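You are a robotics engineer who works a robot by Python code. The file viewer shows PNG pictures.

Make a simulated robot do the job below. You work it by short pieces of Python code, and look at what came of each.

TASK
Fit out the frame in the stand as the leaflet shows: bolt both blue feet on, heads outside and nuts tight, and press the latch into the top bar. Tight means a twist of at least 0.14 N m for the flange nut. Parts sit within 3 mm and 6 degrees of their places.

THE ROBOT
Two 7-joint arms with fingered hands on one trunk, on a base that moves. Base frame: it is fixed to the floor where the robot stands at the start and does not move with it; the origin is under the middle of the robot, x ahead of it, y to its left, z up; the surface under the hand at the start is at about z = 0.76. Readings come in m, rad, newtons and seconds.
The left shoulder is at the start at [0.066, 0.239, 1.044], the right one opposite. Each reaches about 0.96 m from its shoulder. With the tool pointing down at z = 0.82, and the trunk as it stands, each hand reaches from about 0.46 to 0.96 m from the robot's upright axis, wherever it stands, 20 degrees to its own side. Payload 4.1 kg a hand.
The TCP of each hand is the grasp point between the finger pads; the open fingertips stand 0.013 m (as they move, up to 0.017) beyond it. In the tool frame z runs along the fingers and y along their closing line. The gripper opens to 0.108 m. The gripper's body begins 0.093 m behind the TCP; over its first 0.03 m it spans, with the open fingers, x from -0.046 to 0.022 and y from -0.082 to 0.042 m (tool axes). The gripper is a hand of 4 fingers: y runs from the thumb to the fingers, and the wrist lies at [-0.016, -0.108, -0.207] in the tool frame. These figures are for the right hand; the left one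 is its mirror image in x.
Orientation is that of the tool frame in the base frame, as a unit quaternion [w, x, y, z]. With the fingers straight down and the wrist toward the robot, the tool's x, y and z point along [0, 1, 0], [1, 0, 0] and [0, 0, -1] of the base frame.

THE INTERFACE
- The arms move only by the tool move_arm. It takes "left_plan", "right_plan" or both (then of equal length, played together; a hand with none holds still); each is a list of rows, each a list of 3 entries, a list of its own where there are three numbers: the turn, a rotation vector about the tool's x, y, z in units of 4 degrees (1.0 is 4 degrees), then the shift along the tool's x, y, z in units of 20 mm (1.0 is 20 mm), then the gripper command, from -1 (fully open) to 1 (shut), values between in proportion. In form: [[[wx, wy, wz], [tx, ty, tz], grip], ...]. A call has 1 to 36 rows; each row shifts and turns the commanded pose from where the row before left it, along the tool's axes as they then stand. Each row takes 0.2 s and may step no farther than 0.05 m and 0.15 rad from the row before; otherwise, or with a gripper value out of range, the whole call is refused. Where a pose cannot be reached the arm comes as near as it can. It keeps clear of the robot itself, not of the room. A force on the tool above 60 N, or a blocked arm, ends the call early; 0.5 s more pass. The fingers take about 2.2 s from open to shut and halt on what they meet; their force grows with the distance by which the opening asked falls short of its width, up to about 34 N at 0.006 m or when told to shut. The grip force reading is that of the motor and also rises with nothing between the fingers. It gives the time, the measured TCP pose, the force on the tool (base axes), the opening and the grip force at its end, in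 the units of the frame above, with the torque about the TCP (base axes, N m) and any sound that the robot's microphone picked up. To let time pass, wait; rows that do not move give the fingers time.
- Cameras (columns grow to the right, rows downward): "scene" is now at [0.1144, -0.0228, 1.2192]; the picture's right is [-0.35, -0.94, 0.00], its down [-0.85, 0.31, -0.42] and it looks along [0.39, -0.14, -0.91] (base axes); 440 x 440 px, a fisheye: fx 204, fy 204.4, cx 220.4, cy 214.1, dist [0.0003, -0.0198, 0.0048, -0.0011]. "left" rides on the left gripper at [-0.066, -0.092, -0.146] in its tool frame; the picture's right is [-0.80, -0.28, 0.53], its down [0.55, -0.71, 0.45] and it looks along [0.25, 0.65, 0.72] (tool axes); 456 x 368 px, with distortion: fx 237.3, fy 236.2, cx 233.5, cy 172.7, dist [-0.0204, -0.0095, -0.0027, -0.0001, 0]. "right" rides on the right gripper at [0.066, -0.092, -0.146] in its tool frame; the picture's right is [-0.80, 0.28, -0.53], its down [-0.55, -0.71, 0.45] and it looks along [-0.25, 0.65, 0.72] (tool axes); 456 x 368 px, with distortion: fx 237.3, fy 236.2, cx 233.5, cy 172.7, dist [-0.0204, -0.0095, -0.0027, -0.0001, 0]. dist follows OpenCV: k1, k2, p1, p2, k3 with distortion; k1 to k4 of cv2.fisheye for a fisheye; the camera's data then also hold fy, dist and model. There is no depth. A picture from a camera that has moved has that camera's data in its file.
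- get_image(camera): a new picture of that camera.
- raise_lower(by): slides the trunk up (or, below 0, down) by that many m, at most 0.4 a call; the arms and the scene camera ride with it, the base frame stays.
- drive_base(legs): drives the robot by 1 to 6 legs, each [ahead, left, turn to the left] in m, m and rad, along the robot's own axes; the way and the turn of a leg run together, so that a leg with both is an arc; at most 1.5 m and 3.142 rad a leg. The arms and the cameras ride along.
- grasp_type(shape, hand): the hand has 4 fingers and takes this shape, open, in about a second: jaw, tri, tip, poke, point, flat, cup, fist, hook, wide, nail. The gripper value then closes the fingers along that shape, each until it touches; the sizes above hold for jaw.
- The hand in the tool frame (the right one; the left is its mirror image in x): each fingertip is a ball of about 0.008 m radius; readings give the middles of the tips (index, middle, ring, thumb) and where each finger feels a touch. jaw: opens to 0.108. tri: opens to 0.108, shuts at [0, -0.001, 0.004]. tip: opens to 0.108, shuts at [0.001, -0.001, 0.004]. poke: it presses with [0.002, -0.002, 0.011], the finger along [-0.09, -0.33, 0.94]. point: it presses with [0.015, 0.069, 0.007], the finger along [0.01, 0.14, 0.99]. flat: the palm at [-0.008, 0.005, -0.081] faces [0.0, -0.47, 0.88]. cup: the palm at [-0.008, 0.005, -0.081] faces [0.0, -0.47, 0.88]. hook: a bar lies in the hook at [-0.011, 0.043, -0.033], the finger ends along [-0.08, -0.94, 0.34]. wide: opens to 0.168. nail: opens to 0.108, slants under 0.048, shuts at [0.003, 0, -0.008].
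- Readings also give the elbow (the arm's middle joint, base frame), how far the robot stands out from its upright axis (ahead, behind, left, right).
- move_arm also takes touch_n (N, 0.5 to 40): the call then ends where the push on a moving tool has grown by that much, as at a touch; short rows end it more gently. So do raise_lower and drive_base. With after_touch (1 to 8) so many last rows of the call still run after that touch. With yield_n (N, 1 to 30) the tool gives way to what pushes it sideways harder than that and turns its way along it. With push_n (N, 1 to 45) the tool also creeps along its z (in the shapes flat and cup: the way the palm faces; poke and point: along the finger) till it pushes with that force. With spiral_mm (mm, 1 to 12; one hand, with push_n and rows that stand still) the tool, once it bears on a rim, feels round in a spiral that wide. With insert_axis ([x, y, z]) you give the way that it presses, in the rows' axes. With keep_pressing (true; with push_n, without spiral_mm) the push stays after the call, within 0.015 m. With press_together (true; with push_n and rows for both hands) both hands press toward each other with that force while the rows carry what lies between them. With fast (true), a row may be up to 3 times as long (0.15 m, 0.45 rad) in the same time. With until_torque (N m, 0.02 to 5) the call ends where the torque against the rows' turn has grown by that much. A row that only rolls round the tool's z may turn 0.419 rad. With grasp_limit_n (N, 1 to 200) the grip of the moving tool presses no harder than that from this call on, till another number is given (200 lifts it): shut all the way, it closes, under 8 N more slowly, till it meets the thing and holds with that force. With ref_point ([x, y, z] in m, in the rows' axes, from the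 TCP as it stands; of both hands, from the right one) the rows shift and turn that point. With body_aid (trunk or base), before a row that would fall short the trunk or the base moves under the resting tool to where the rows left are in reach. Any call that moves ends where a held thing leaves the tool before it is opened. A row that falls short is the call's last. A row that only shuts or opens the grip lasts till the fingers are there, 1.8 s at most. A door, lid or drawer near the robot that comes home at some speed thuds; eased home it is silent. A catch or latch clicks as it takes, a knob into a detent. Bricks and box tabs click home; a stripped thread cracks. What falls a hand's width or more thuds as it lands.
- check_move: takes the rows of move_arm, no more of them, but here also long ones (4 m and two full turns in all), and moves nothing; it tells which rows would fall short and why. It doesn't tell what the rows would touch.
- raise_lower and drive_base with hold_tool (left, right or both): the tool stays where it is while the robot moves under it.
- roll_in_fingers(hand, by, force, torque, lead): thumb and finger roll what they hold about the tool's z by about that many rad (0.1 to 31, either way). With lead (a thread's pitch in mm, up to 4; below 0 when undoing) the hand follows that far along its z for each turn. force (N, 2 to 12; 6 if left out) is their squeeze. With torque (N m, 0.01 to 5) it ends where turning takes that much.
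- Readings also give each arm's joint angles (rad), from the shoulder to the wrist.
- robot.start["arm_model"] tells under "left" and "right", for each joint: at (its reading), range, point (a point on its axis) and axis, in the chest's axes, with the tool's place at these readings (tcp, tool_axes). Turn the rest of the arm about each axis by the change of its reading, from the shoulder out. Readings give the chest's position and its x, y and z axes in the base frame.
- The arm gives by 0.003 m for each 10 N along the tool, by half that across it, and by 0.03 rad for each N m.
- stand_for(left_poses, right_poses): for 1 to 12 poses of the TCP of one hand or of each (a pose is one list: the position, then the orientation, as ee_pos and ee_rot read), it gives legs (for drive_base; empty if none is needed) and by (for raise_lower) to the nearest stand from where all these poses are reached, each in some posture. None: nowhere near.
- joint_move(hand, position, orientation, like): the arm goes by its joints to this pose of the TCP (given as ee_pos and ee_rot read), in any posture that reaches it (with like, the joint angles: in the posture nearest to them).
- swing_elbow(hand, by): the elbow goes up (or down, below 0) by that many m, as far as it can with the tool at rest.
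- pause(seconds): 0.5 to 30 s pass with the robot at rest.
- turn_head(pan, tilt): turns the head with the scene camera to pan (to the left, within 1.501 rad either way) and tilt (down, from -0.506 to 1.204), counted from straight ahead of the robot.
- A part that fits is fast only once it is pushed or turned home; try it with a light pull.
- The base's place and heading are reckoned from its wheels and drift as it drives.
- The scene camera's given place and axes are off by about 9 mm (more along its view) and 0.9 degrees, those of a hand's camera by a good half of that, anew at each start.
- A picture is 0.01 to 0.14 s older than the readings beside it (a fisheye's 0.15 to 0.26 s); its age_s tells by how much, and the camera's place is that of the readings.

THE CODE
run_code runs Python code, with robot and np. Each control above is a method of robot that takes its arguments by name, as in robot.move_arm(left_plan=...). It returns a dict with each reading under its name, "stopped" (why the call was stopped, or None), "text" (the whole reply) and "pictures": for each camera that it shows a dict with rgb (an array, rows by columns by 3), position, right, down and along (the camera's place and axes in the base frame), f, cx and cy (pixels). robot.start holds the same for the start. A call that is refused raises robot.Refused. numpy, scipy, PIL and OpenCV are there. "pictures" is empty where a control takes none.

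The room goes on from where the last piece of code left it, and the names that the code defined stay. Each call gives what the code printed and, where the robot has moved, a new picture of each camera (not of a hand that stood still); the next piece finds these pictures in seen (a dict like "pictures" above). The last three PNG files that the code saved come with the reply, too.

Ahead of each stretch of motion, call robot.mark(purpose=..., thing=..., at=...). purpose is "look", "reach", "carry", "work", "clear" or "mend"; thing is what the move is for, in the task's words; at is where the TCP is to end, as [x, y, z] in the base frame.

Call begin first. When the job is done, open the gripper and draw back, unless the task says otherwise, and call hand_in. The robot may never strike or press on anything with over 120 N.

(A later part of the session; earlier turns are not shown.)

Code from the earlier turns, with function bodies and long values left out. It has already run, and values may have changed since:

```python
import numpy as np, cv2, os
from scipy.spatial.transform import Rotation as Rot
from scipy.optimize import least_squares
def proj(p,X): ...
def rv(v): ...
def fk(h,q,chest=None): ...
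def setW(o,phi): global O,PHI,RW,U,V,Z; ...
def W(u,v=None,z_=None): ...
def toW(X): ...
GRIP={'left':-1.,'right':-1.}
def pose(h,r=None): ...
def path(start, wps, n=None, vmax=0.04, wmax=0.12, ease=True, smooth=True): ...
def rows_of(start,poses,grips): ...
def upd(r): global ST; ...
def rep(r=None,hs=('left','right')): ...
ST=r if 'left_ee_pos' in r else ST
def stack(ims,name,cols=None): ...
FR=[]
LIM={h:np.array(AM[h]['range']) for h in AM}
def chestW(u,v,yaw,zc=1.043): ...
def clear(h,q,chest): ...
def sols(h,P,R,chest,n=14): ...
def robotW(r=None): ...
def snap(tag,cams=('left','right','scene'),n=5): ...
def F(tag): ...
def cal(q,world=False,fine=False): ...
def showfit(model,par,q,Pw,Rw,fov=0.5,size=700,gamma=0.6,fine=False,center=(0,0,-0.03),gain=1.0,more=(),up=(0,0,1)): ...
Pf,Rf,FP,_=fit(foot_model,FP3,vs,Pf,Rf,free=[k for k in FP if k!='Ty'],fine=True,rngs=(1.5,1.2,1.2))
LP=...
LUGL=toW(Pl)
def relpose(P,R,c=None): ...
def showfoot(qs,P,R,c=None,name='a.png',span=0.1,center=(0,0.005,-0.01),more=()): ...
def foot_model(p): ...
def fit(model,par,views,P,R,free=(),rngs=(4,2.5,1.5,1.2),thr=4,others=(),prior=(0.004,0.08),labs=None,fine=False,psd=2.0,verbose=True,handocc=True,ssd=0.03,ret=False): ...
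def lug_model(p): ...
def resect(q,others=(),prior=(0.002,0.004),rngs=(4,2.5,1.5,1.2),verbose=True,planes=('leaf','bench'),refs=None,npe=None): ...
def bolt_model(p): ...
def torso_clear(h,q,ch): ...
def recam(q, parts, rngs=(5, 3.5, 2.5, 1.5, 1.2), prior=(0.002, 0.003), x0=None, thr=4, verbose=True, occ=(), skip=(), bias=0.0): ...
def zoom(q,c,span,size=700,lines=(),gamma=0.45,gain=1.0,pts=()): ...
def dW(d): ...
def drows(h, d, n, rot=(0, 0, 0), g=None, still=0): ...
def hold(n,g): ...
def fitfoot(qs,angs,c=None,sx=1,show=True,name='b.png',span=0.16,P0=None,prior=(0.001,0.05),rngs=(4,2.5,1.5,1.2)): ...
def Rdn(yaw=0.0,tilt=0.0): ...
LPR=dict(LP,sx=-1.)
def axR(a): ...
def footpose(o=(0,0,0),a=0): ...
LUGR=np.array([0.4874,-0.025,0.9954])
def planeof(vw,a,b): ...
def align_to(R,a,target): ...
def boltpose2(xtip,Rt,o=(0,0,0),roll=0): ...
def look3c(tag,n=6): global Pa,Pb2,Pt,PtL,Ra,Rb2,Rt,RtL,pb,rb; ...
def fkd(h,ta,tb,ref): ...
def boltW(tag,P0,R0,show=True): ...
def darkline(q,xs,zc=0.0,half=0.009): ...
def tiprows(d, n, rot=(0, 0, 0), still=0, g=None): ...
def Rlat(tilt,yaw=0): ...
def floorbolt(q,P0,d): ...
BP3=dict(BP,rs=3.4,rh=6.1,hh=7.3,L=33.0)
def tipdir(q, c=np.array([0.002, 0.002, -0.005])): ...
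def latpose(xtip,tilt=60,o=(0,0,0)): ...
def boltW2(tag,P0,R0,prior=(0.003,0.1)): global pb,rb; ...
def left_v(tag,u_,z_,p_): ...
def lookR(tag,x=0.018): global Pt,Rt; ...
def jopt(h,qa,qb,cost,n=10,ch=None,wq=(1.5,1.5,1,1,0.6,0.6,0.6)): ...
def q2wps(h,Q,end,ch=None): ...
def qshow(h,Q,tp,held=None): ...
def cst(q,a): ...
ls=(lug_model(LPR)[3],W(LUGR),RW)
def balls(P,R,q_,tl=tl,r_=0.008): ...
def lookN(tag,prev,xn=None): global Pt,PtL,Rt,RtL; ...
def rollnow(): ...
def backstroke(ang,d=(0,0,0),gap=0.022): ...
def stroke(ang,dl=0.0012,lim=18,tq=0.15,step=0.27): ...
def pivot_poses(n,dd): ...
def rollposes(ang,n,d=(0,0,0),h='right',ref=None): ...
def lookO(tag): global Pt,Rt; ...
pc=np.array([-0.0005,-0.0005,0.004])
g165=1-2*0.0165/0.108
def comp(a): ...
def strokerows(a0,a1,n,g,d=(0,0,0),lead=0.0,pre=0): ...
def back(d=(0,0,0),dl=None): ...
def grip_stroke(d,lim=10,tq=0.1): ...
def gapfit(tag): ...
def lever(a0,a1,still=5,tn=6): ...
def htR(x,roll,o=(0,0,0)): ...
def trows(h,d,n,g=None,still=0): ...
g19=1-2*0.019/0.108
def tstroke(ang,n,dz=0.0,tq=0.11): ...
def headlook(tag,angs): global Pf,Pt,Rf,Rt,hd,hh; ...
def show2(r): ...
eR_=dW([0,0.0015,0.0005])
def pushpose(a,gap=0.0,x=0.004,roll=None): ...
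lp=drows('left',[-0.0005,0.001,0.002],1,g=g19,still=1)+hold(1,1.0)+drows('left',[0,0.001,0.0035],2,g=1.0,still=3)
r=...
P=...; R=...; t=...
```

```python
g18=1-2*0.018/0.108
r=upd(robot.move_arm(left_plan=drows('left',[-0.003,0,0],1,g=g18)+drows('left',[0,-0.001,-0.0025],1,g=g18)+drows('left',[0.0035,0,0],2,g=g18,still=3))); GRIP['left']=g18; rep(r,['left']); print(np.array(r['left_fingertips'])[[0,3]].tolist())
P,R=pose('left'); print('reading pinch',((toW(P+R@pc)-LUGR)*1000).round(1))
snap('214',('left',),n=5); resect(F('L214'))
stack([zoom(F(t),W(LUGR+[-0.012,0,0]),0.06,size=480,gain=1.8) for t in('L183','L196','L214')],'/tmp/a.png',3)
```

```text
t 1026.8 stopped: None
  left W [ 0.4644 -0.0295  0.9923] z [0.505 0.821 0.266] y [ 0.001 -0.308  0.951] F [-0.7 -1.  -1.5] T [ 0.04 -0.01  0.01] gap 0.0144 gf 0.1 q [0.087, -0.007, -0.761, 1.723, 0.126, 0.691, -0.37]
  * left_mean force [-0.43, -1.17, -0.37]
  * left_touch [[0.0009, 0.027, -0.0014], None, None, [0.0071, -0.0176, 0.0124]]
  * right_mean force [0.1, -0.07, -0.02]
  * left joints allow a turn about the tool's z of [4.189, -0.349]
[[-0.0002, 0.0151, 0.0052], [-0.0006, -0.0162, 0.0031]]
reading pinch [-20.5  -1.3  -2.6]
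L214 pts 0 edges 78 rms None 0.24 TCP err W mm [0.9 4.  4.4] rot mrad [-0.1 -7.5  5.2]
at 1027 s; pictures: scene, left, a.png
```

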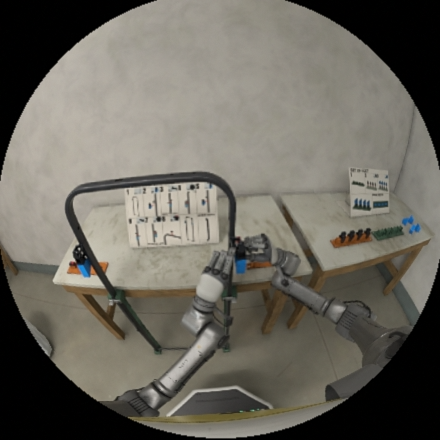

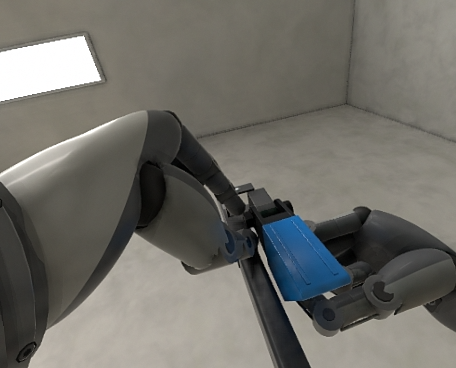

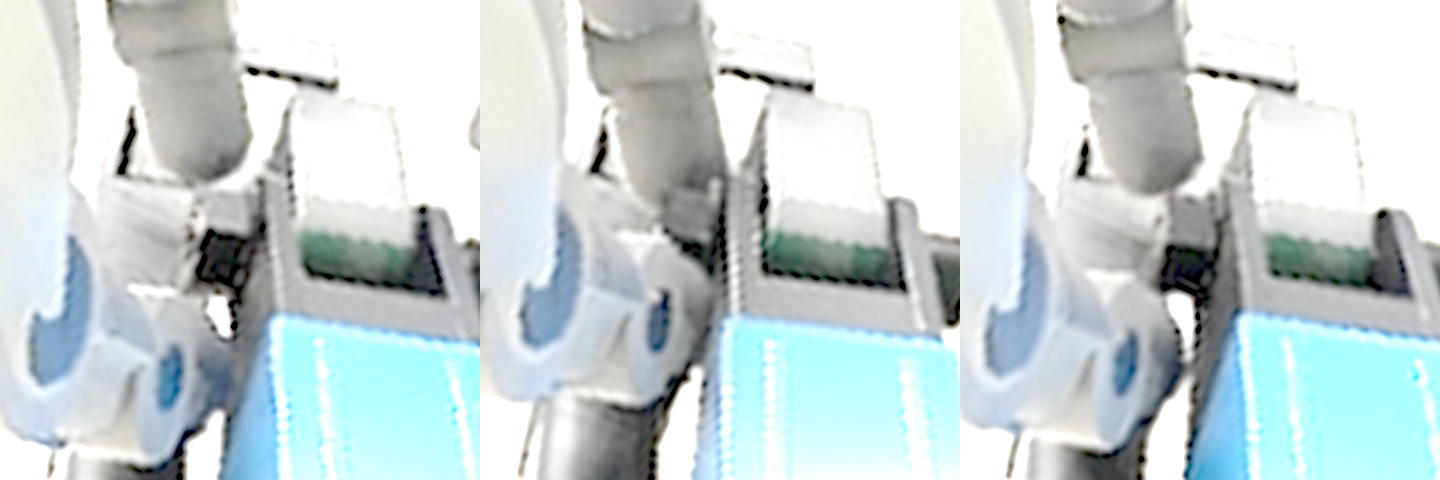

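```python
r=upd(robot.move_arm(left_plan=drows('left',[0.0036,-0.0004,-0.0008],2,still=3))); rep(r,['left'])
P,R=pose('left'); print('reading pinch',((toW(P+R@pc)-LUGR)*1000).round(1))
snap('215',('left',),n=3); resect(F('L215'),verbose=False)
t=r.get('left_touch')
r=upd(robot.move_arm(left_plan=hold(1,1.0)+drows('left',[0.0005,0.001,0.003],2,g=1.0,still=3),grasp_limit_n=10)); GRIP['left']=1.0; rep(r,['left']); print(np.array(r['left_fingertips'])[[0,3]].tolist())
P,R=pose('left'); print('reading pinch',((toW(P+R@pc)-LUGR)*1000).round(1))
snap('216',('left',),n=3); resect(F('L216'),verbose=False)
stack([zoom(F(t),W(LUGR+[-0.012,0,0]),0.06,size=480,gain=1.8) for t in('L196','L215','L216')],'/tmp/a.png',3)
```

```text
t 1028.9 stopped: None
  left W [ 0.4667 -0.0296  0.9913] z [0.5   0.825 0.262] y [ 0.004 -0.305  0.952] F [-2.7 -3.3 -1.9] T [-0.04  0.02  0.02] gap 0.0171 gf 0.0 q [0.086, -0.014, -0.764, 1.716, 0.124, 0.693, -0.375]
  * left_mean force [-1.46, -3.3, -1.74]
  * left_touch [[0.0015, 0.028, -0.0012], None, None, [0.0057, -0.0185, 0.0124]]
  * right_mean force [-0.11, -0.12, 0.12]
  * left joints allow a turn about the tool's z of [4.189, -0.349]
reading pinch [-18.3  -1.4  -3.6]
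t 1036.1 stopped: None
  left W [ 0.4664 -0.0266  0.9945] z [0.5   0.825 0.265] y [ 0.003 -0.307  0.952] F [-4.6 -2.  -1.2] T [-0.04  0.04  0.05] gap 0.0069 gf 9.7 q [0.091, -0.016, -0.761, 1.719, 0.124, 0.686, -0.375]
  * left_mean force [-4.48, -3.08, -1.19]
  * left_touch [[-0.0029, 0.0065, 0.0046], None, None, [-0.0015, -0.009, 0.0071]]
  * right_mean force [0.18, 0.34, -0.04]
  * left joints allow a turn about the tool's z of [4.189, -0.349]
[[-0.001, 0.0103, 0.0042], [0.0002, -0.0118, 0.003]]
reading pinch [-18.6   1.6  -0.4]
at 1036 s; pictures: scene, left, a.png
```

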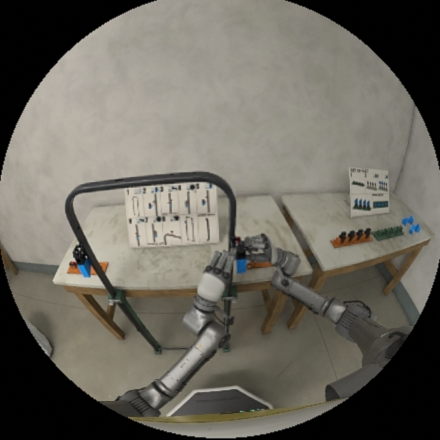

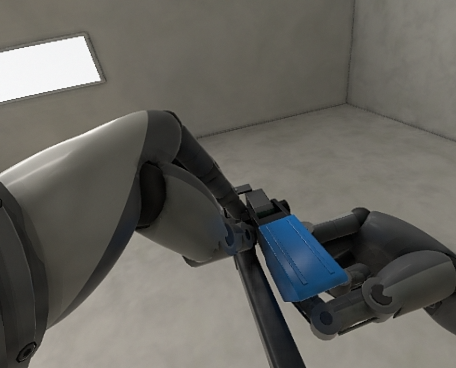

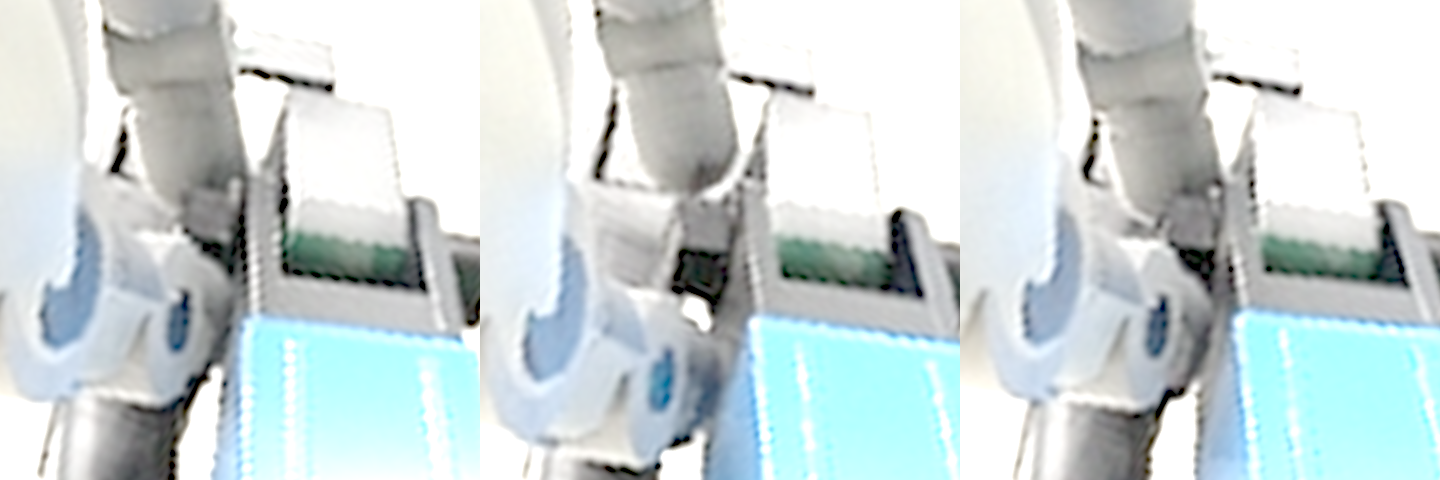

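```python
def lstate(r):
    P,R=pose('left'); print(r['stopped'],'pinch',((toW(P+R@pc)-LUGR)*1000).round(1),'F',(RW.T@r.get('left_mean force',r['left_force'])).round(1),r['left_finger_gap'],r['left_grip_force'],r.get('left_touch'),np.array(r['left_fingertips'])[[0,3]].tolist())
r=upd(robot.move_arm(left_plan=drows('left',[0.0008,-0.002,0],2,still=2),grasp_limit_n=18)); lstate(r)
t=r.get('left_touch')
if not r['stopped'] and t and t[0] and t[3] and r['left_grip_force']>14:
    r=upd(robot.move_arm(left_plan=hold(4,1.0),grasp_limit_n=28)); lstate(r)
snap('217',('left',),n=3); resect(F('L217'),verbose=False)
stack([zoom(F(t),W(LUGR+[-0.012,0,0]),0.06,size=480,gain=1.8) for t in('L196','L216','L217')],'/tmp/a.png',3)
```

```text
None pinch [-17.9   1.   -0.1] F [-6.6  1.7 -0.4] 0.0071 17.6 [[-0.0009, 0.0074, 0.0029], None, None, [-0.0011, -0.0091, 0.0061]] [[-0.001, 0.0103, 0.0042], [0.0002, -0.0118, 0.003]]
None pinch [-18.    0.9  -0.1] F [-6.8  1.  -0.6] 0.0055 28.4 [[-0.0014, 0.0068, 0.0038], None, None, [-0.0016, -0.0076, 0.0049]] [[-0.0027, 0.0099, 0.0043], [-0.001, -0.0109, 0.0031]]
at 1043 s; pictures: scene, a.png
```

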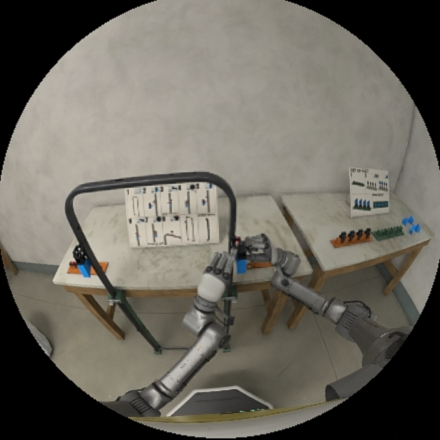

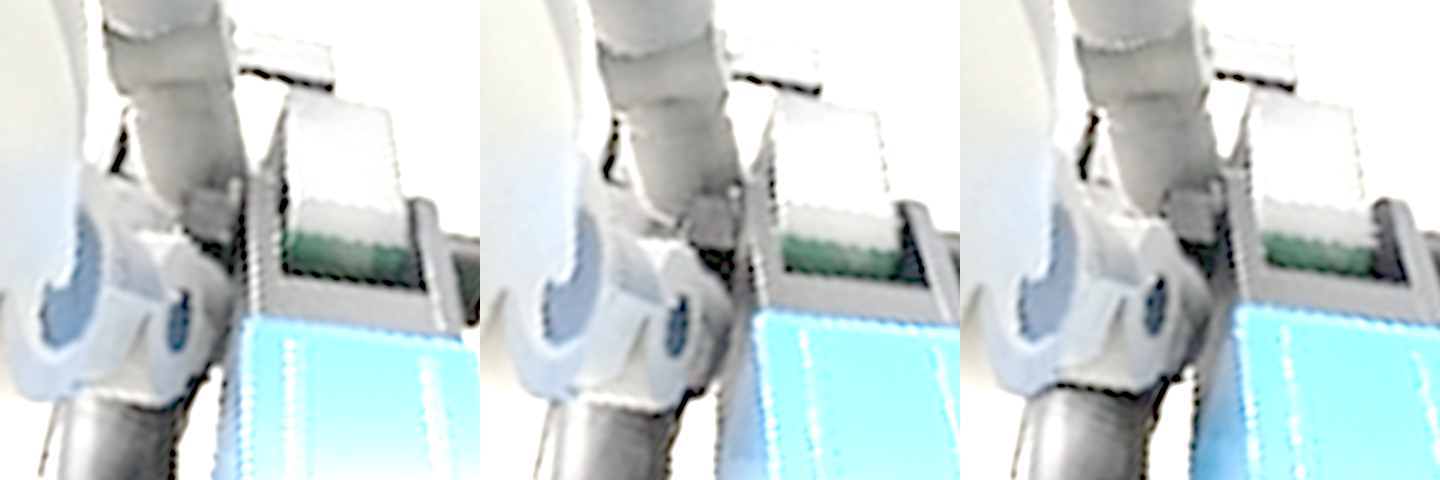

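```python
robot.mark(purpose='work',thing='tighten the right nut and bolt, turning the foot against the held nut',at=[float(x) for x in pushpose(-80)[0]])
def okL(r):
    t=r.get('left_touch'); return bool(t and t[0] and t[3] and r['left_grip_force']>15)
r=lever(0,-32,still=4,tn=9); lstate(r)
if not r['stopped'] and okL(r): r=lever(-32,-56,still=4,tn=7); lstate(r)
snap('218',('right','left'),n=3)
for c_ in 'RL': resect(F(c_+'218'),verbose=False)
stack([zoom(F('R218'),W(LUGR+[0,-0.015,-0.02]),0.14,size=700,gain=1.5),zoom(F('L218'),W(LUGR+[-0.012,0,0]),0.06,size=700,gain=1.8)],'/tmp/a.png',2)
```

```text
-32 None F [-0.9   2.69 -0.19] r [  6.  -1. -53.] twist 0.144 | left F [-6.4 -0.3 -2.3] T [-0.12  0.02  0.08] 0.0054 28.1 [[-0.0009, 0.0086, 0.0045], None, None, [-0.0008, -0.0071, 0.0044]] None []
None pinch [-17.7   0.2  -1.5] F [-6.4 -0.3 -2.3] 0.0054 28.1 [[-0.0009, 0.0086, 0.0045], None, None, [-0.0008, -0.0071, 0.0044]] [[-0.001, 0.0122, 0.0037], [-0.0018, -0.0098, 0.0036]]
-56 None F [ 0.8   2.74 -1.16] r [  3. -23. -48.] twist 0.158 | left F [-5.5 -2.  -3.6] T [-0.22 -0.01  0.03] 0.007 27.3 [[-0.0019, 0.0103, 0.0043], None, None, [0.0007, -0.005, 0.0038]] None []
None pinch [-15.4   0.1  -1.4] F [-5.5 -2.  -3.6] 0.007 27.3 [[-0.0019, 0.0103, 0.0043], None, None, [0.0007, -0.005, 0.0038]] [[-0.0004, 0.0131, 0.0049], [-0.0016, -0.0092, 0.0017]]
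at 1048 s; pictures: scene, right, a.png
```

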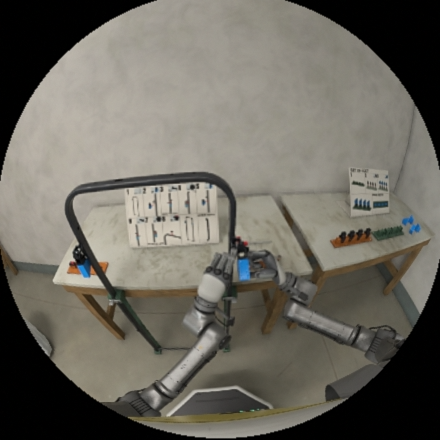

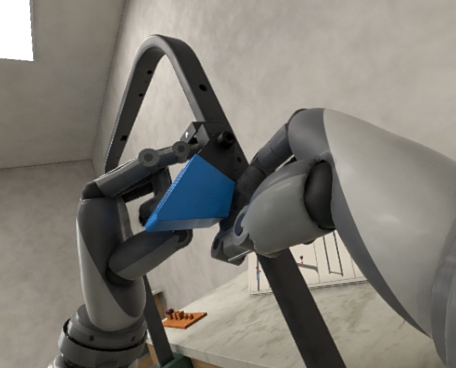

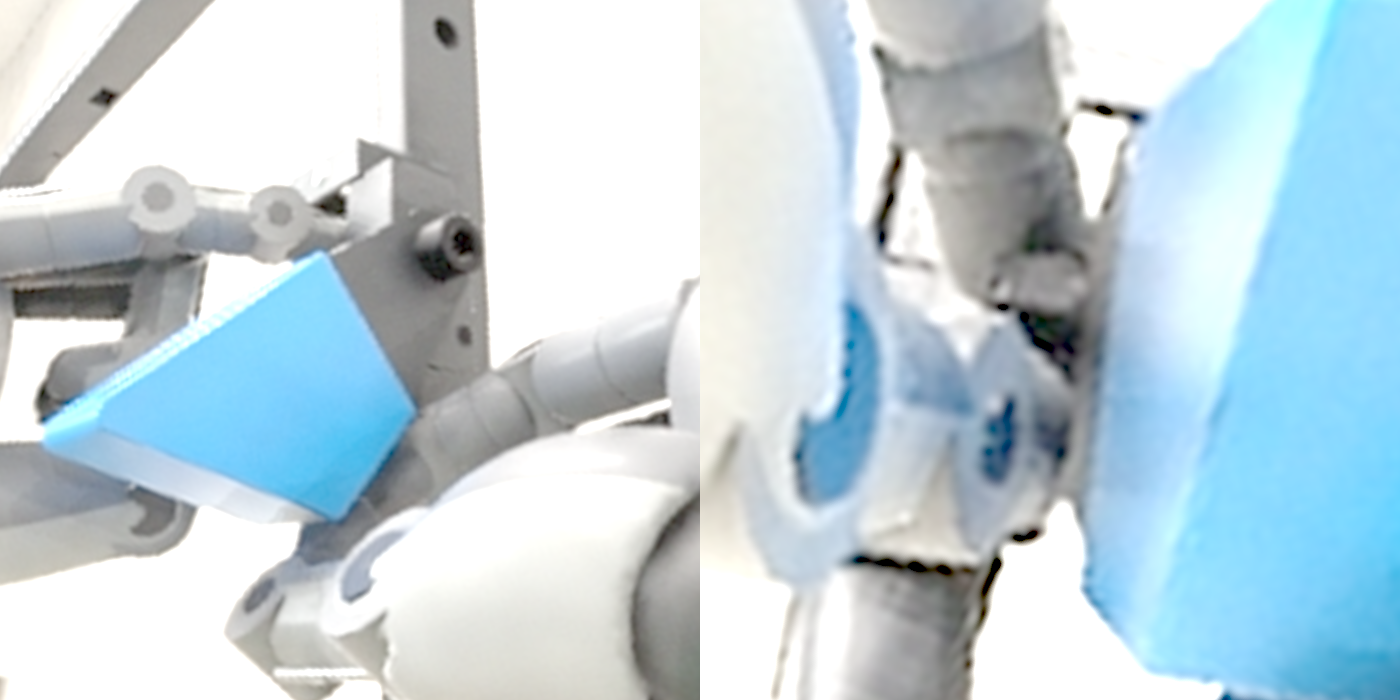

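```python
r=lever(-56,-70,still=4,tn=5); lstate(r)
snap('219',('left',),n=2); F('L219')['e']=F('L218')['e'].copy()
if not r['stopped'] and okL(r): r=lever(-70,-84,still=4,tn=5); lstate(r)
snap('220',('right','left'),n=3)
for c_ in 'RL': resect(F(c_+'220'),verbose=False)
stack([zoom(F('R220'),W(LUGR+[0,-0.025,-0.01]),0.14,size=480,gain=1.5)]+[zoom(F(t),W(LUGR+[-0.012,0,0]),0.05,size=480,gain=1.8) for t in('L219','L220')],'/tmp/a.png',3)
```

```text
-70 None F [-0.35  0.78 -0.85] r [  5. -35. -43.] twist 0.064 | left F [-5.9 -5.6 -1.9] T [-0.04 -0.09  0.02] 0.007 28.2 [[-0.0021, 0.007, 0.0081], None, None, [-0.0007, -0.0061, 0.0054]] None []
None pinch [-15.7  -2.3  -0.8] F [-5.9 -5.6 -1.9] 0.007 28.2 [[-0.0021, 0.007, 0.0081], None, None, [-0.0007, -0.0061, 0.0054]] [[-0.0014, 0.0092, 0.0028], [-0.0009, -0.0104, 0.0019]]
-84 None F [-0.43 -0.26 -3.94] r [  5. -43. -31.] twist 0.163 | left F [-6.7 -7.7 -2.7] T [-0.12 -0.09  0.04] 0.007 27.8 [[-0.0031, 0.0074, 0.0078], None, None, [0.0001, -0.0059, 0.005]] None []
None pinch [-15.9  -2.8  -1.1] F [-6.7 -7.7 -2.7] 0.007 27.8 [[-0.0031, 0.0074, 0.0078], None, None, [0.0001, -0.0059, 0.005]] [[-0.002, 0.0084, 0.0037], [-0.0013, -0.0079, 0.0023]]
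at 1057 s; pictures: scene, right, a.png
```

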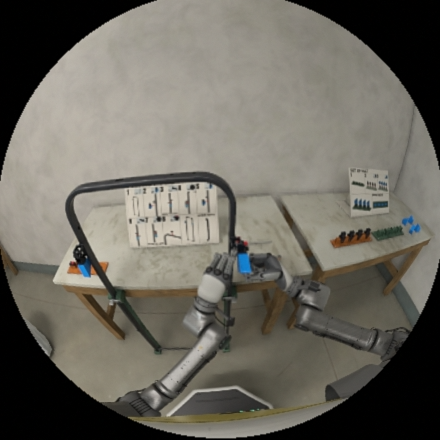

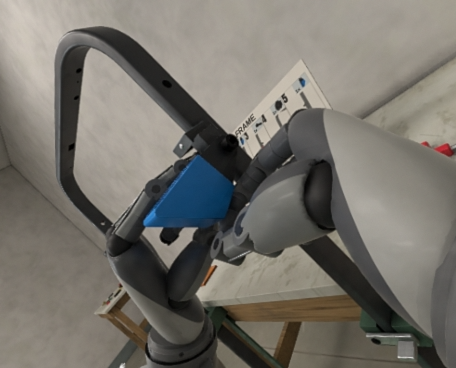

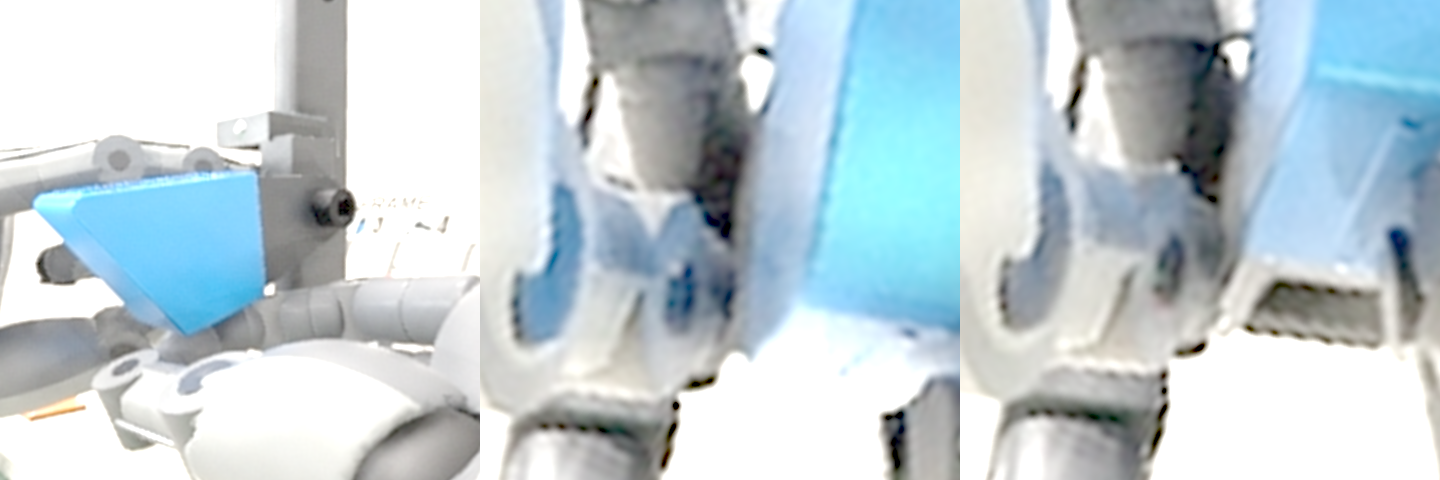

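```python
PL,RL=pose('left'); wL=(PL-RL[:,2]*0.06+dW([-0.01,0,-0.003]),RL)
robot.mark(purpose='clear',thing='second nut and right foot',at=[float(x) for x in wL[0]])
pl=[(PL-RL[:,2]*0.006+dW([-0.003,0,-0.001]),RL),(PL-RL[:,2]*0.014+dW([-0.005,0,-0.002]),RL)]; pl+=path(pl[-1],[wL],4,ease=False); pl+=[wL]*9
ps=[pose('right')]*3+[(p-eR_*0.5,R_) for p,R_ in [pushpose(a) for a in(-78,-70,-62,-54,-46,-38,-30,-22,-14,-7,-2,1)]]
r=upd(robot.move_arm(left_plan=rows_of((PL,RL),pl,[g165]*15),right_plan=rows_of(pose('right'),ps,[1.0]*15),grasp_limit_n=10)); GRIP['left']=g165; rep(r)
snap('221',n=5)
for c_ in 'RLS': resect(F(c_+'221'))
Pf,Rf=fitfoot([F('R221'),F('L221')],(-12,-6),LUGR,-1,show=False,prior=(0.001,0.08))
stack([zoom(F('R221'),W(LUGR+[0,0,-0.03]),0.14,size=700,gain=1.5),zoom(F('L221'),W(LUGR+[-0.008,0,0]),0.06,size=700,gain=2.0)],'/tmp/a.png',2)
```

```text
t 1060.8 stopped: None
  left W [ 0.4303 -0.0793  0.9764] z [0.501 0.824 0.264] y [ 0.004 -0.308  0.952] F [-0.5 -0.2  0.3] T [-0.02 -0.02  0.  ] gap 0.0186 gf 0.0 q [-0.044, 0.08, -0.796, 1.834, 0.089, 0.73, -0.356]
  right W [0.4809 0.0132 0.9523] z [-1.     0.007 -0.006] y [-0.007 -0.14   0.99 ] F [0.4 0.2 0. ] T [-0.01 -0.01  0.  ] gap 0.0002 gf 10.1 q [0.496, 0.571, -0.712, 1.206, -0.075, 1.424, 0.96]
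  * left joints allow a turn about the tool's z of [4.712, -0.698]
  * right joints allow a turn about the tool's z of [4.712, -4.538]
R221 pts 65 edges 250 rms 0.08 0.26 TCP err W mm [-0.1  1.9  0.6] rot mrad [ 1.4 -0.2  3.6]
L221 pts 0 edges 115 rms None 0.25 TCP err W mm [-0.6  1.  -0.7] rot mrad [ 0.1 -2.4  3.7]
S221 pts 120 edges 348 rms 0.15 0.3 
-12 score 103.4 rel to lug mm [-0.36  0.21 -2.06] rot deg [-14.11   1.47   5.71]
-6 score 164.8 rel to lug mm [-0.49  1.07 -3.34] rot deg [-5.93 -0.22  0.69]
at 1061 s; pictures: scene, right, left, a.png
```

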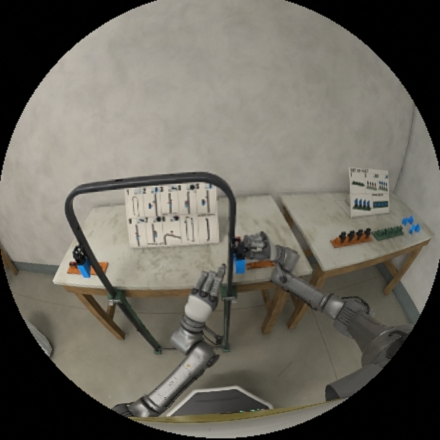

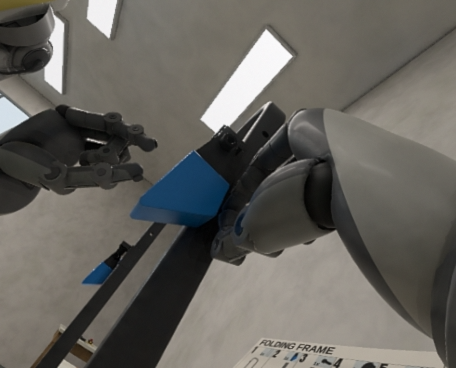

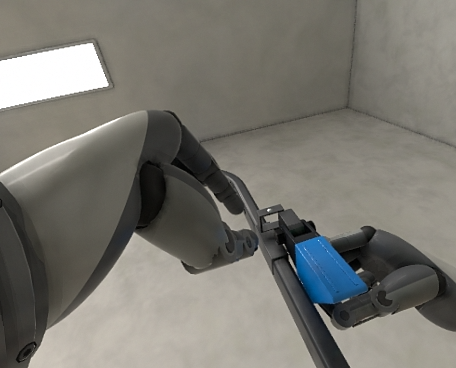

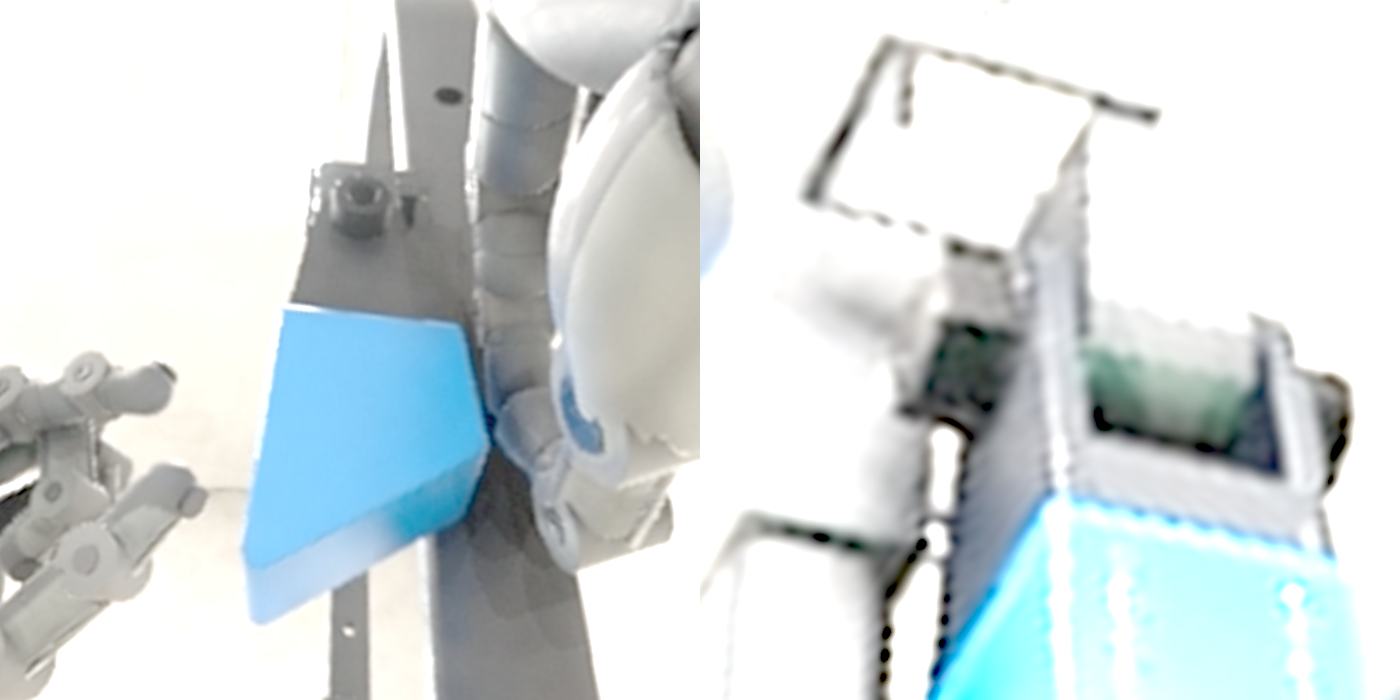

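```python
qs=[F(t) for t in('R221','L221','S221')]
Pf,Rf,_,ob=fit(foot_model,FP,[(q,None) for q in qs],Pf,Rf,fine=True,others=[ls],rngs=(2,1.5,1.2),prior=(0.002,0.05),ssd=0.003); relpose(Pf,Rf,LUGR)
fs_=(foot_model(FP)[3],Pf,Rf)
Pb_,Rb_,_,_=fit(bolt_model,BP3,[(q,None) for q in qs[:2]],Pf+Rf[:,0]*0.0124+Z*0.001,Rf@np.diag([-1,-1,1.]),fine=True,others=[ls,fs_],prior=(0.0015,0.01),ssd=0.005,rngs=(2.5,1.5,1.2))
print('bolt head base',((toW(Pb_)-LUGR)*1000).round(1),'in foot frame',(Rf.T@(Pb_-Pf)*1000).round(1))
Pl_,Rl_,_,_=fit(lug_model,LPR,[(q,None) for q in qs[:2]],W(LUGR),RW,fine=True,others=[fs_],prior=(0.002,0.01),ssd=0.003,rngs=(2,1.5,1.2)); print('lug',((toW(Pl_)-LUGR)*1000).round(1)); print(LPR)
showfoot(qs[:2],Pf,Rf,LUGR,span=0.13,center=(0,0,-0.025),name='a.png')
```

```text
n [70, 106, 95] rms px 0.27 moved mm [0.1 0.3 0. ] deg [-0.3  0.1  0. ] sd [0.08 0.12 0.06] [0.13 0.12 0.15] scale [-0.001  0.002  0.   ] {}
rel to lug mm [-0.4   1.35 -3.31] rot deg [-6.25 -0.11  0.71]
n [34, 40] rms px 0.29 moved mm [-0.3 -0.8  0.1] deg [ 0.   0.7 -1.1] sd [0.1  0.08 0.13] [0.57 0.47 0.41] scale [0.004 0.013] {}
bolt head base [11.7  0.7 -2.2] in foot frame [12.1 -0.9  1. ]
n [59, 100] rms px 0.23 moved mm [ 0.1  0.4 -0.1] deg [ 1.  -0.1 -0.5] sd [0.05 0.07 0.14] [0.11 0.09 0.13] scale [0.    0.002] {}
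lug [ 0.1  0.4 -0.1]
{'t': 7.864832317780298, 'r': 9.151716643830014, 'top': 22.41675202352198, 'rh': 3.967291161521734, 'b0': 1.072477910659677, 'b1': 28.92231785582048, 'bf': -12.288829284109662, 'bz': 32.08246070130929, 's0': 14.197101832287519, 's1': 32.4248477349096, 'sf': 12.60278622286975, 'sb': 35.0, 'sz0': -13.88197819464148, 'sz1': 36.11802019125713, 'p0': 15.64115348051249, 'p1': 30.951671324573624, 'pf': 17.31873963523481, 'pb': 44.282789247493405, 'sx': -1.0}
at 1061 s; pictures: a.png
```

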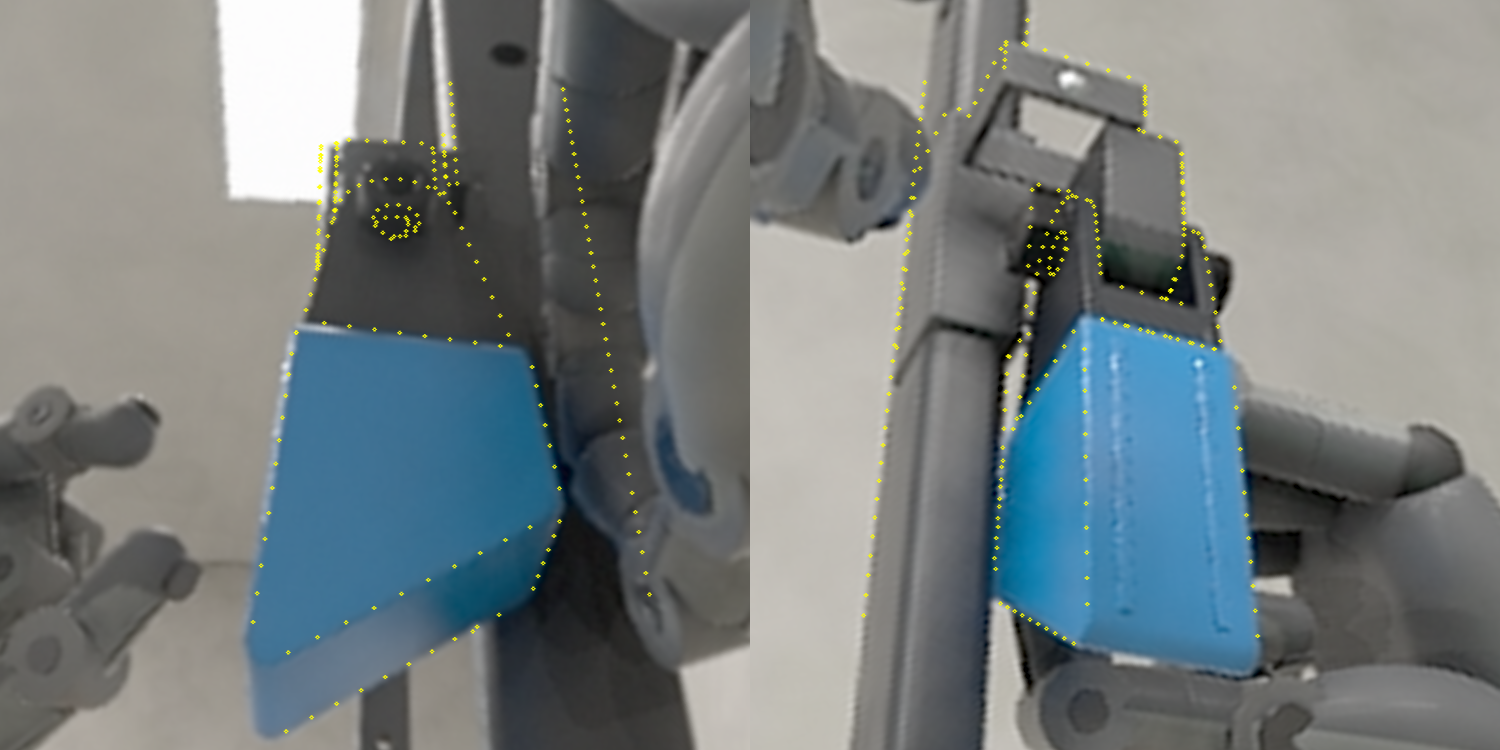

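```python
cand=[]
for q in FR:
    st=q['st']
    if 400<st['t']<700 and q['cam']!='scene':
        c=cal(q,fine=True); d=W(LUGL+[0,0,-0.03])-c['position']; uv=np.atleast_2d(proj(c,W(LUGL+[0,0,-0.03])[None]))[0]
        if np.linalg.norm(d)<0.42 and d@c['along']>0.05 and 20<uv[0]<436 and 20<uv[1]<348: cand.append((q['tag'],st['t'],round(float(np.linalg.norm(d)),2),uv.round().tolist(),q['stand']))
print(cand)
```

```text
[('L92', 400.9, 0.22, [280.0, 234.0], 2), ('R92', 400.9, 0.23, [262.0, 285.0], 2), ('L93', 405.1, 0.22, [280.0, 234.0], 2), ('R93', 405.1, 0.23, [269.0, 284.0], 2), ('L94', 408.0, 0.22, [280.0, 234.0], 2), ('R94', 408.0, 0.24, [283.0, 307.0], 2), ('L95', 413.9, 0.22, [280.0, 234.0], 2), ('R95', 413.9, 0.22, [149.0, 164.0], 2), ('L96', 415.8, 0.22, [280.0, 234.0], 2), ('R96', 415.8, 0.22, [159.0, 171.0], 2), ('L97', 418.3, 0.22, [280.0, 234.0], 2), ('R97', 418.3, 0.21, [161.0, 163.0], 2), ('L98', 422.6, 0.22, [280.0, 233.0], 2), ('R98', 422.6, 0.21, [161.0, 163.0], 2), ('L99', 425.1, 0.21, [277.0, 235.0], 2), ('L100', 428.2, 0.21, [272.0, 235.0], 2), ('L101', 432.6, 0.21, [272.0, 235.0], 2), ('R101', 432.6, 0.22, [159.0, 157.0], 2), ('L102', 436.6, 0.21, [273.0, 239.0], 2), ('R102', 436.6, 0.22, [155.0, 153.0], 2), ('L103', 440.6, 0.2, [275.0, 237.0], 2), ('R103', 440.6, 0.22, [150.0, 149.0], 2), ('L104', 443.9, 0.23, [229.0, 174.0], 2), ('R104', 443.9, 0.22, [148.0, 150.0], 2), ('L105', 447.9, 0.21, [230.0, 169.0], 2), ('R105', 447.9, 0.21, [147.0, 146.0], 2), ('L106', 451.7, 0.22, [229.0, 169.0], 2), ('R106', 451.7, 0.21, [139.0, 142.0], 2), ('L107', 479.4, 0.2, [236.0, 163.0], 2), ('R107', 479.4, 0.25, [115.0, 153.0], 2), ('L108', 479.4, 0.2, [236.0, 163.0], 2), ('R108', 479.4, 0.24, [115.0, 154.0], 2), ('L110', 487.2, 0.21, [232.0, 166.0], 2), ('R110',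 487.2, 0.3, [28.0, 189.0], 2), ('L111', 497.8, 0.41, [330.0, 164.0], 2), ('R119', 534.8, 0.34, [259.0, 93.0], 2), ('R131', 585.9, 0.29, [419.0, 257.0], 4), ('L133', 598.5, 0.36, [278.0, 251.0], 5)]
at 1061 s; pictures: none, as the robot has not moved
```

```python
lsL=(lug_model(LP)[3],W(LUGL),RW); ims=[]
for t in('L110','R119','R131','L133'):
    q=dict(F(t)); 
    try:
        recam(q,[(lug_model,LP,W(LUGL),RW)],x0=q.get('e'),rngs=(3,2,1.5,1.2),occ=[(foot_model(FP)[3],W(LUGL+[0,0,-0.002]),RW@rv([-0.1,0,0]))])
        best_=None
        for a in(-8,-4):
            P_,R_,_,ob=fit(foot_model,FP,[(q,None)],W(LUGL+[0,0,-0.002]),RW@rv([np.radians(a),0,0]),fine=True,others=[lsL],rngs=(3,2,1.5,1.2),prior=(0.0012,0.05),ssd=0.003,verbose=False)
            print(t,round(float(np.sum(ob[0][3])),1),end=' '); relpose(P_,R_,LUGL)
        ims.append(showfit(foot_model,FP,q,P_,R_,fov=0.45,size=360,fine=True,center=(0,0,-0.03),gain=1.5))
    except Exception as e: print(t,'err',e)
stack(ims,'/tmp/a.png',4)
```

```text
n 80 rms 0.26 TCP err W mm [-24.7   5.7   0.2] rot mrad [ 2.  -2.3 15.9]
L110 88.8 rel to lug mm [ 0.56  0.13 -1.28] rot deg [ 0.29 -0.65 -0.85]
L110 101.4 rel to lug mm [ 0.5  -0.11 -1.33] rot deg [ 0.   -0.46 -0.73]
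R119 err need at least one array to concatenate
R131 err need at least one array to concatenate
n 0 rms 0.0 TCP err W mm [-2.3  0.8  0.4] rot mrad [ 1.4 -1.6 -0.3]
L133 12.2 rel to lug mm [ 0.53  0.82 -2.43] rot deg [-6.45  0.99 -0.98]
L133 11.4 rel to lug mm [ 0.28 -0.1  -1.55] rot deg [-6.24  0.31 -0.61]
at 1061 s; pictures: a.png
```

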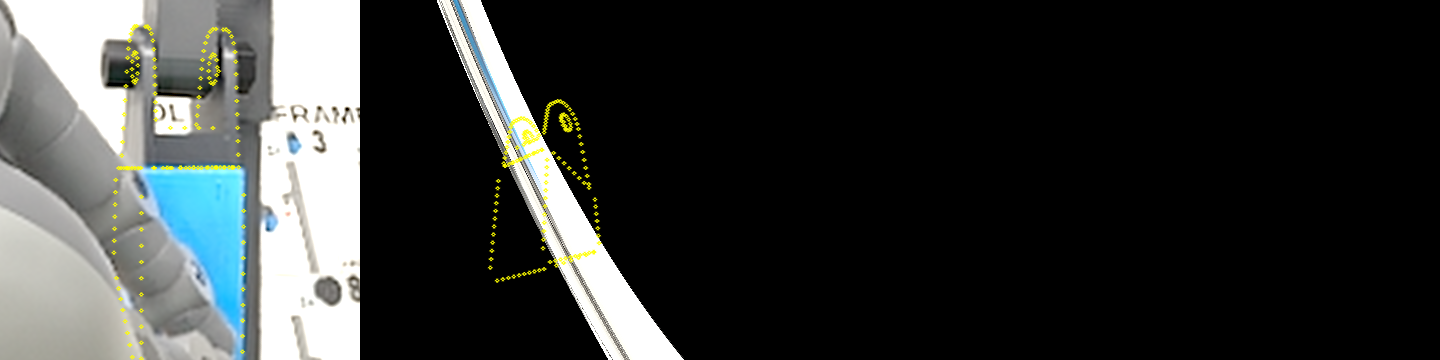

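```python
print(robotW(),ST['chest position'],ST['trunk travel left (down, up)'])
sL=0.061   # grip to ring centre
def Rring(b):  # left hand, index down, ring on the camera side; handle b deg above the horizontal front
    b=np.radians(b); x=np.array([0,-np.cos(b),np.sin(b)]); z_=np.array([1.,0,0]); return RW@np.c_[x,np.cross(z_,x),z_]
def ringT(b,x=-0.017,o=(0,0),pr=None,R=None):
    R=Rring(b) if R is None else R; pr=np.array([-sL,0,0.0037]) if pr is None else pr
    return W(LUGR+[x,0.0005+o[0],-0.002+o[1]])-R@pr,R
Tpick=(W(0.6914-sL,0.1146,0.779+0.0037),Rdn(0,0)); Tlay=(W(0.630,0.1138,0.783),Rdn(0,0))
def bestsol(h,T,ch,n=10,sg=None):
    s=[x for x in sols(h,*T,ch,n)]
    o=[]
    for x in s:
        q=x[4].copy(); qf=q.copy(); qf[4]+=np.pi if q[4]<0 else -np.pi; qf[5]*=-1; qf[6]+=np.pi if q[6]<0 else -np.pi
        for qq in(q,qf):
            mg=np.min(np.minimum(qq-LIM[h][:,0],LIM[h][:,1]-qq))
            if mg>0 and (sg is None or qq[5]*sg>0): o.append((min(mg,0.5)+min(x[2],0.06)*8+min(torso_clear(h,qq,ch),0.08)*4,round(float(mg),2),float(x[2]),x[3],qq.round(2).tolist()))
    o.sort(key=lambda x:-x[0]); return o[0][1:] if o else None
for u_ in(0.58,0.63,0.68):
  for zc in(1.18,):
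    ch=chestW(u_,-0.565,0.0,zc); print('u',u_,'chest',zc)
    for nm,h,T in(('pick','left',Tpick),('ring+35','left',ringT(35)),('ring-25','left',ringT(-25)),('block','right',pushpose(0)),('lay','right',Tlay)):
        print('   ',nm,bestsol(h,T,ch,sg=1))
```

```text
[ 0.375  -0.5646  0.0146] [0.8398, 0.3316, 1.1832] [-0.69, 0.25]
u 0.58 chest 1.18
    pick (0.06, 0.038, 'fore-lugR', [0.6, -0.27, -0.37, 1.31, 2.8, 1.38, -2.53])
    ring+35 (0.72, 0.021, 'wr-top', [0.87, 1.19, -1.02, 1.79, -0.7, 1.2, -0.8])
    ring-25 (0.49, 0.067, 'wr-lugR', [0.35, 1.07, -0.52, 2.02, -1.42, 0.81, -1.28])
    block (0.83, 0.031, 'wr-bench', [0.81, 0.43, -1.28, 1.24, 0.41, 1.18, 0.51])
    lay (0.07, 0.078, 'wr-bench', [0.85, 0.48, -1.11, 1.65, -2.79, 1.36, -1.87])
u 0.63 chest 1.18
    pick (0.27, -0.039, 'fore-lugR', [1.19, 0.5, -1.57, 1.62, -2.59, 1.2, -1.47])
    ring+35 (0.74, 0.021, 'wr-top', [0.92, 1.32, -1.15, 1.77, -0.57, 1.23, -0.97])
    ring-25 (0.53, 0.067, 'wr-lugR', [0.28, 1.18, -0.5, 1.98, -1.23, 0.79, -1.49])
    block (0.72, 0.031, 'wr-bench', [1.08, 0.39, -1.7, 1.26, 0.88, 1.29, 0.22])
    lay (0.24, 0.078, 'wr-bench', [1.13, 0.49, -1.48, 1.61, -2.62, 1.25, -1.54])
u 0.68 chest 1.18
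    pick (0.07, 0.055, 'fore-lugR', [0.51, -0.26, -0.16, 1.48, 2.79, 1.39, -2.81])
    ring+35 (0.57, 0.021, 'wr-top', [0.66, 1.29, -0.5, 1.94, -0.67, 1.42, -0.55])
    ring-25 (0.57, 0.067, 'wr-lugR', [0.28, 1.38, -0.63, 1.94, -0.9, 0.69, -1.8])
    block (0.67, 0.031, 'wr-bench', [1.04, 0.27, -1.6, 1.14, 0.8, 1.22, 0.27])
    lay (0.39, 0.078, 'wr-bench', [1.37, 0.39, -1.78, 1.55, -2.47, 1.11, -1.3])
at 1061 s; pictures: none, as the robot has not moved
```

```python
def elbows(h,T,ch,q0,n=9):
    # family of postures for one pose, by the arm's swivel
    out=[]
    for j2 in np.linspace(-0.2,1.4,n):
        def f(x):
            p,Tm,pts,_=fk(h,x,ch); return np.r_[(p-T[0])*1000,Rot.from_matrix(T[1]@Tm.T).as_rotvec()*300,(x[1]-j2)*20]
        s=least_squares(f,np.clip(q0,LIM[h][:,0]+0.06,LIM[h][:,1]-0.06),bounds=(LIM[h][:,0]+0.05,LIM[h][:,1]-0.05),max_nfev=40)
        if s.cost<0.5: c=clear(h,s.x,ch); out.append((s.x.round(2).tolist(),float(c[0]),c[1],round(float(torso_clear(h,s.x,ch)),2)))
    return out
for u_,v_ in((0.72,-0.565),(0.80,-0.565)):
    ch=chestW(u_,v_,0.0,1.18); print('u',u_)
    for x in elbows('left',Tpick,ch,np.array([0.6,0.1,-0.4,1.4,0,-1.3,0.3])): print('   pick',x)
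    for nm,h,T,sg in(('ring+30','left',ringT(30),1),('ring-25','left',ringT(-25),1),('block','right',pushpose(0),None),('push-50','right',pushpose(-50),None),('lay','right',Tlay,-1)):
        print('   ',nm,bestsol(h,T,ch,sg=sg))
```

```text
u 0.72
   pick ([0.49, -0.2, -0.14, 1.54, -0.28, -1.41, 0.29], 0.058, 'fore-lugR', 0.08)
   pick ([0.5, 0.0, -0.36, 1.58, -0.11, -1.45, 0.51], 0.044, 'fore-lugR', 0.13)
   pick ([0.56, 0.2, -0.58, 1.62, 0.06, -1.46, 0.74], 0.026, 'fore-lugR', 0.19)
   pick ([0.67, 0.4, -0.83, 1.66, 0.23, -1.41, 1.0], 0.006, 'fore-lugR', 0.26)
   pick ([0.87, 0.6, -1.18, 1.71, 0.41, -1.29, 1.32], -0.016, 'fore-lugR', 0.31)
    ring+30 (0.61, 0.027, 'wr-top', [0.91, 1.5, -0.93, 1.9, -0.51, 1.31, -0.89])
    ring-25 (0.63, 0.067, 'wr-lugR', [0.17, 1.39, -0.52, 1.88, -0.83, 0.78, -1.9])
    block (0.57, 0.031, 'wr-bench', [1.04, 0.17, -1.58, 1.04, 0.8, 1.21, 0.29])
    push-50 (0.65, 0.037, 'wr-lugR', [0.65, 0.25, -1.19, 1.66, 1.21, 0.48, 0.27])
    lay (0.6, 0.078, 'wr-bench', [1.01, 0.2, -1.23, 1.39, 0.37, -1.38, 1.4])
u 0.8
   pick ([0.49, -0.2, 0.07, 1.61, -0.24, -1.42, 0.06], 0.061, 'wr-lugR', 0.08)
   pick ([0.46, -0.0, -0.16, 1.64, -0.09, -1.45, 0.29], 0.058, 'fore-lugR', 0.12)
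   pick ([0.47, 0.2, -0.37, 1.67, 0.06, -1.45, 0.52], 0.045, 'fore-lugR', 0.18)
   pick ([0.53, 0.4, -0.58, 1.71, 0.21, -1.41, 0.75], 0.029, 'fore-lugR', 0.24)
   pick ([0.64, 0.6, -0.84, 1.74, 0.34, -1.32, 1.01], 0.011, 'fore-lugR', 0.3)
   pick ([0.88, 0.8, -1.24, 1.78, 0.47, -1.16, 1.34], -0.006, 'fore-lugR', 0.34)
    ring+30 (0.54, 0.027, 'wr-top', [1.06, 1.57, -1.51, 1.55, -0.4, 1.47, -1.47])
    ring-25 (0.52, 0.067, 'wr-lugR', [0.29, 1.65, -0.55, 1.99, -0.56, 0.77, -1.91])
    block (0.25, 0.031, 'wr-bench', [1.0, -0.15, -1.35, 0.58, 0.51, 1.25, 0.48])
    push-50 (0.49, 0.037, 'wr-lugR', [1.0, 0.09, -1.46, 1.05, -1.9, -0.84, -2.45])
    lay (0.43, 0.078, 'wr-bench', [1.66, 0.03, -2.1, 1.25, 1.03, -0.88, 2.01])
at 1061 s; pictures: none, as the robot has not moved
```

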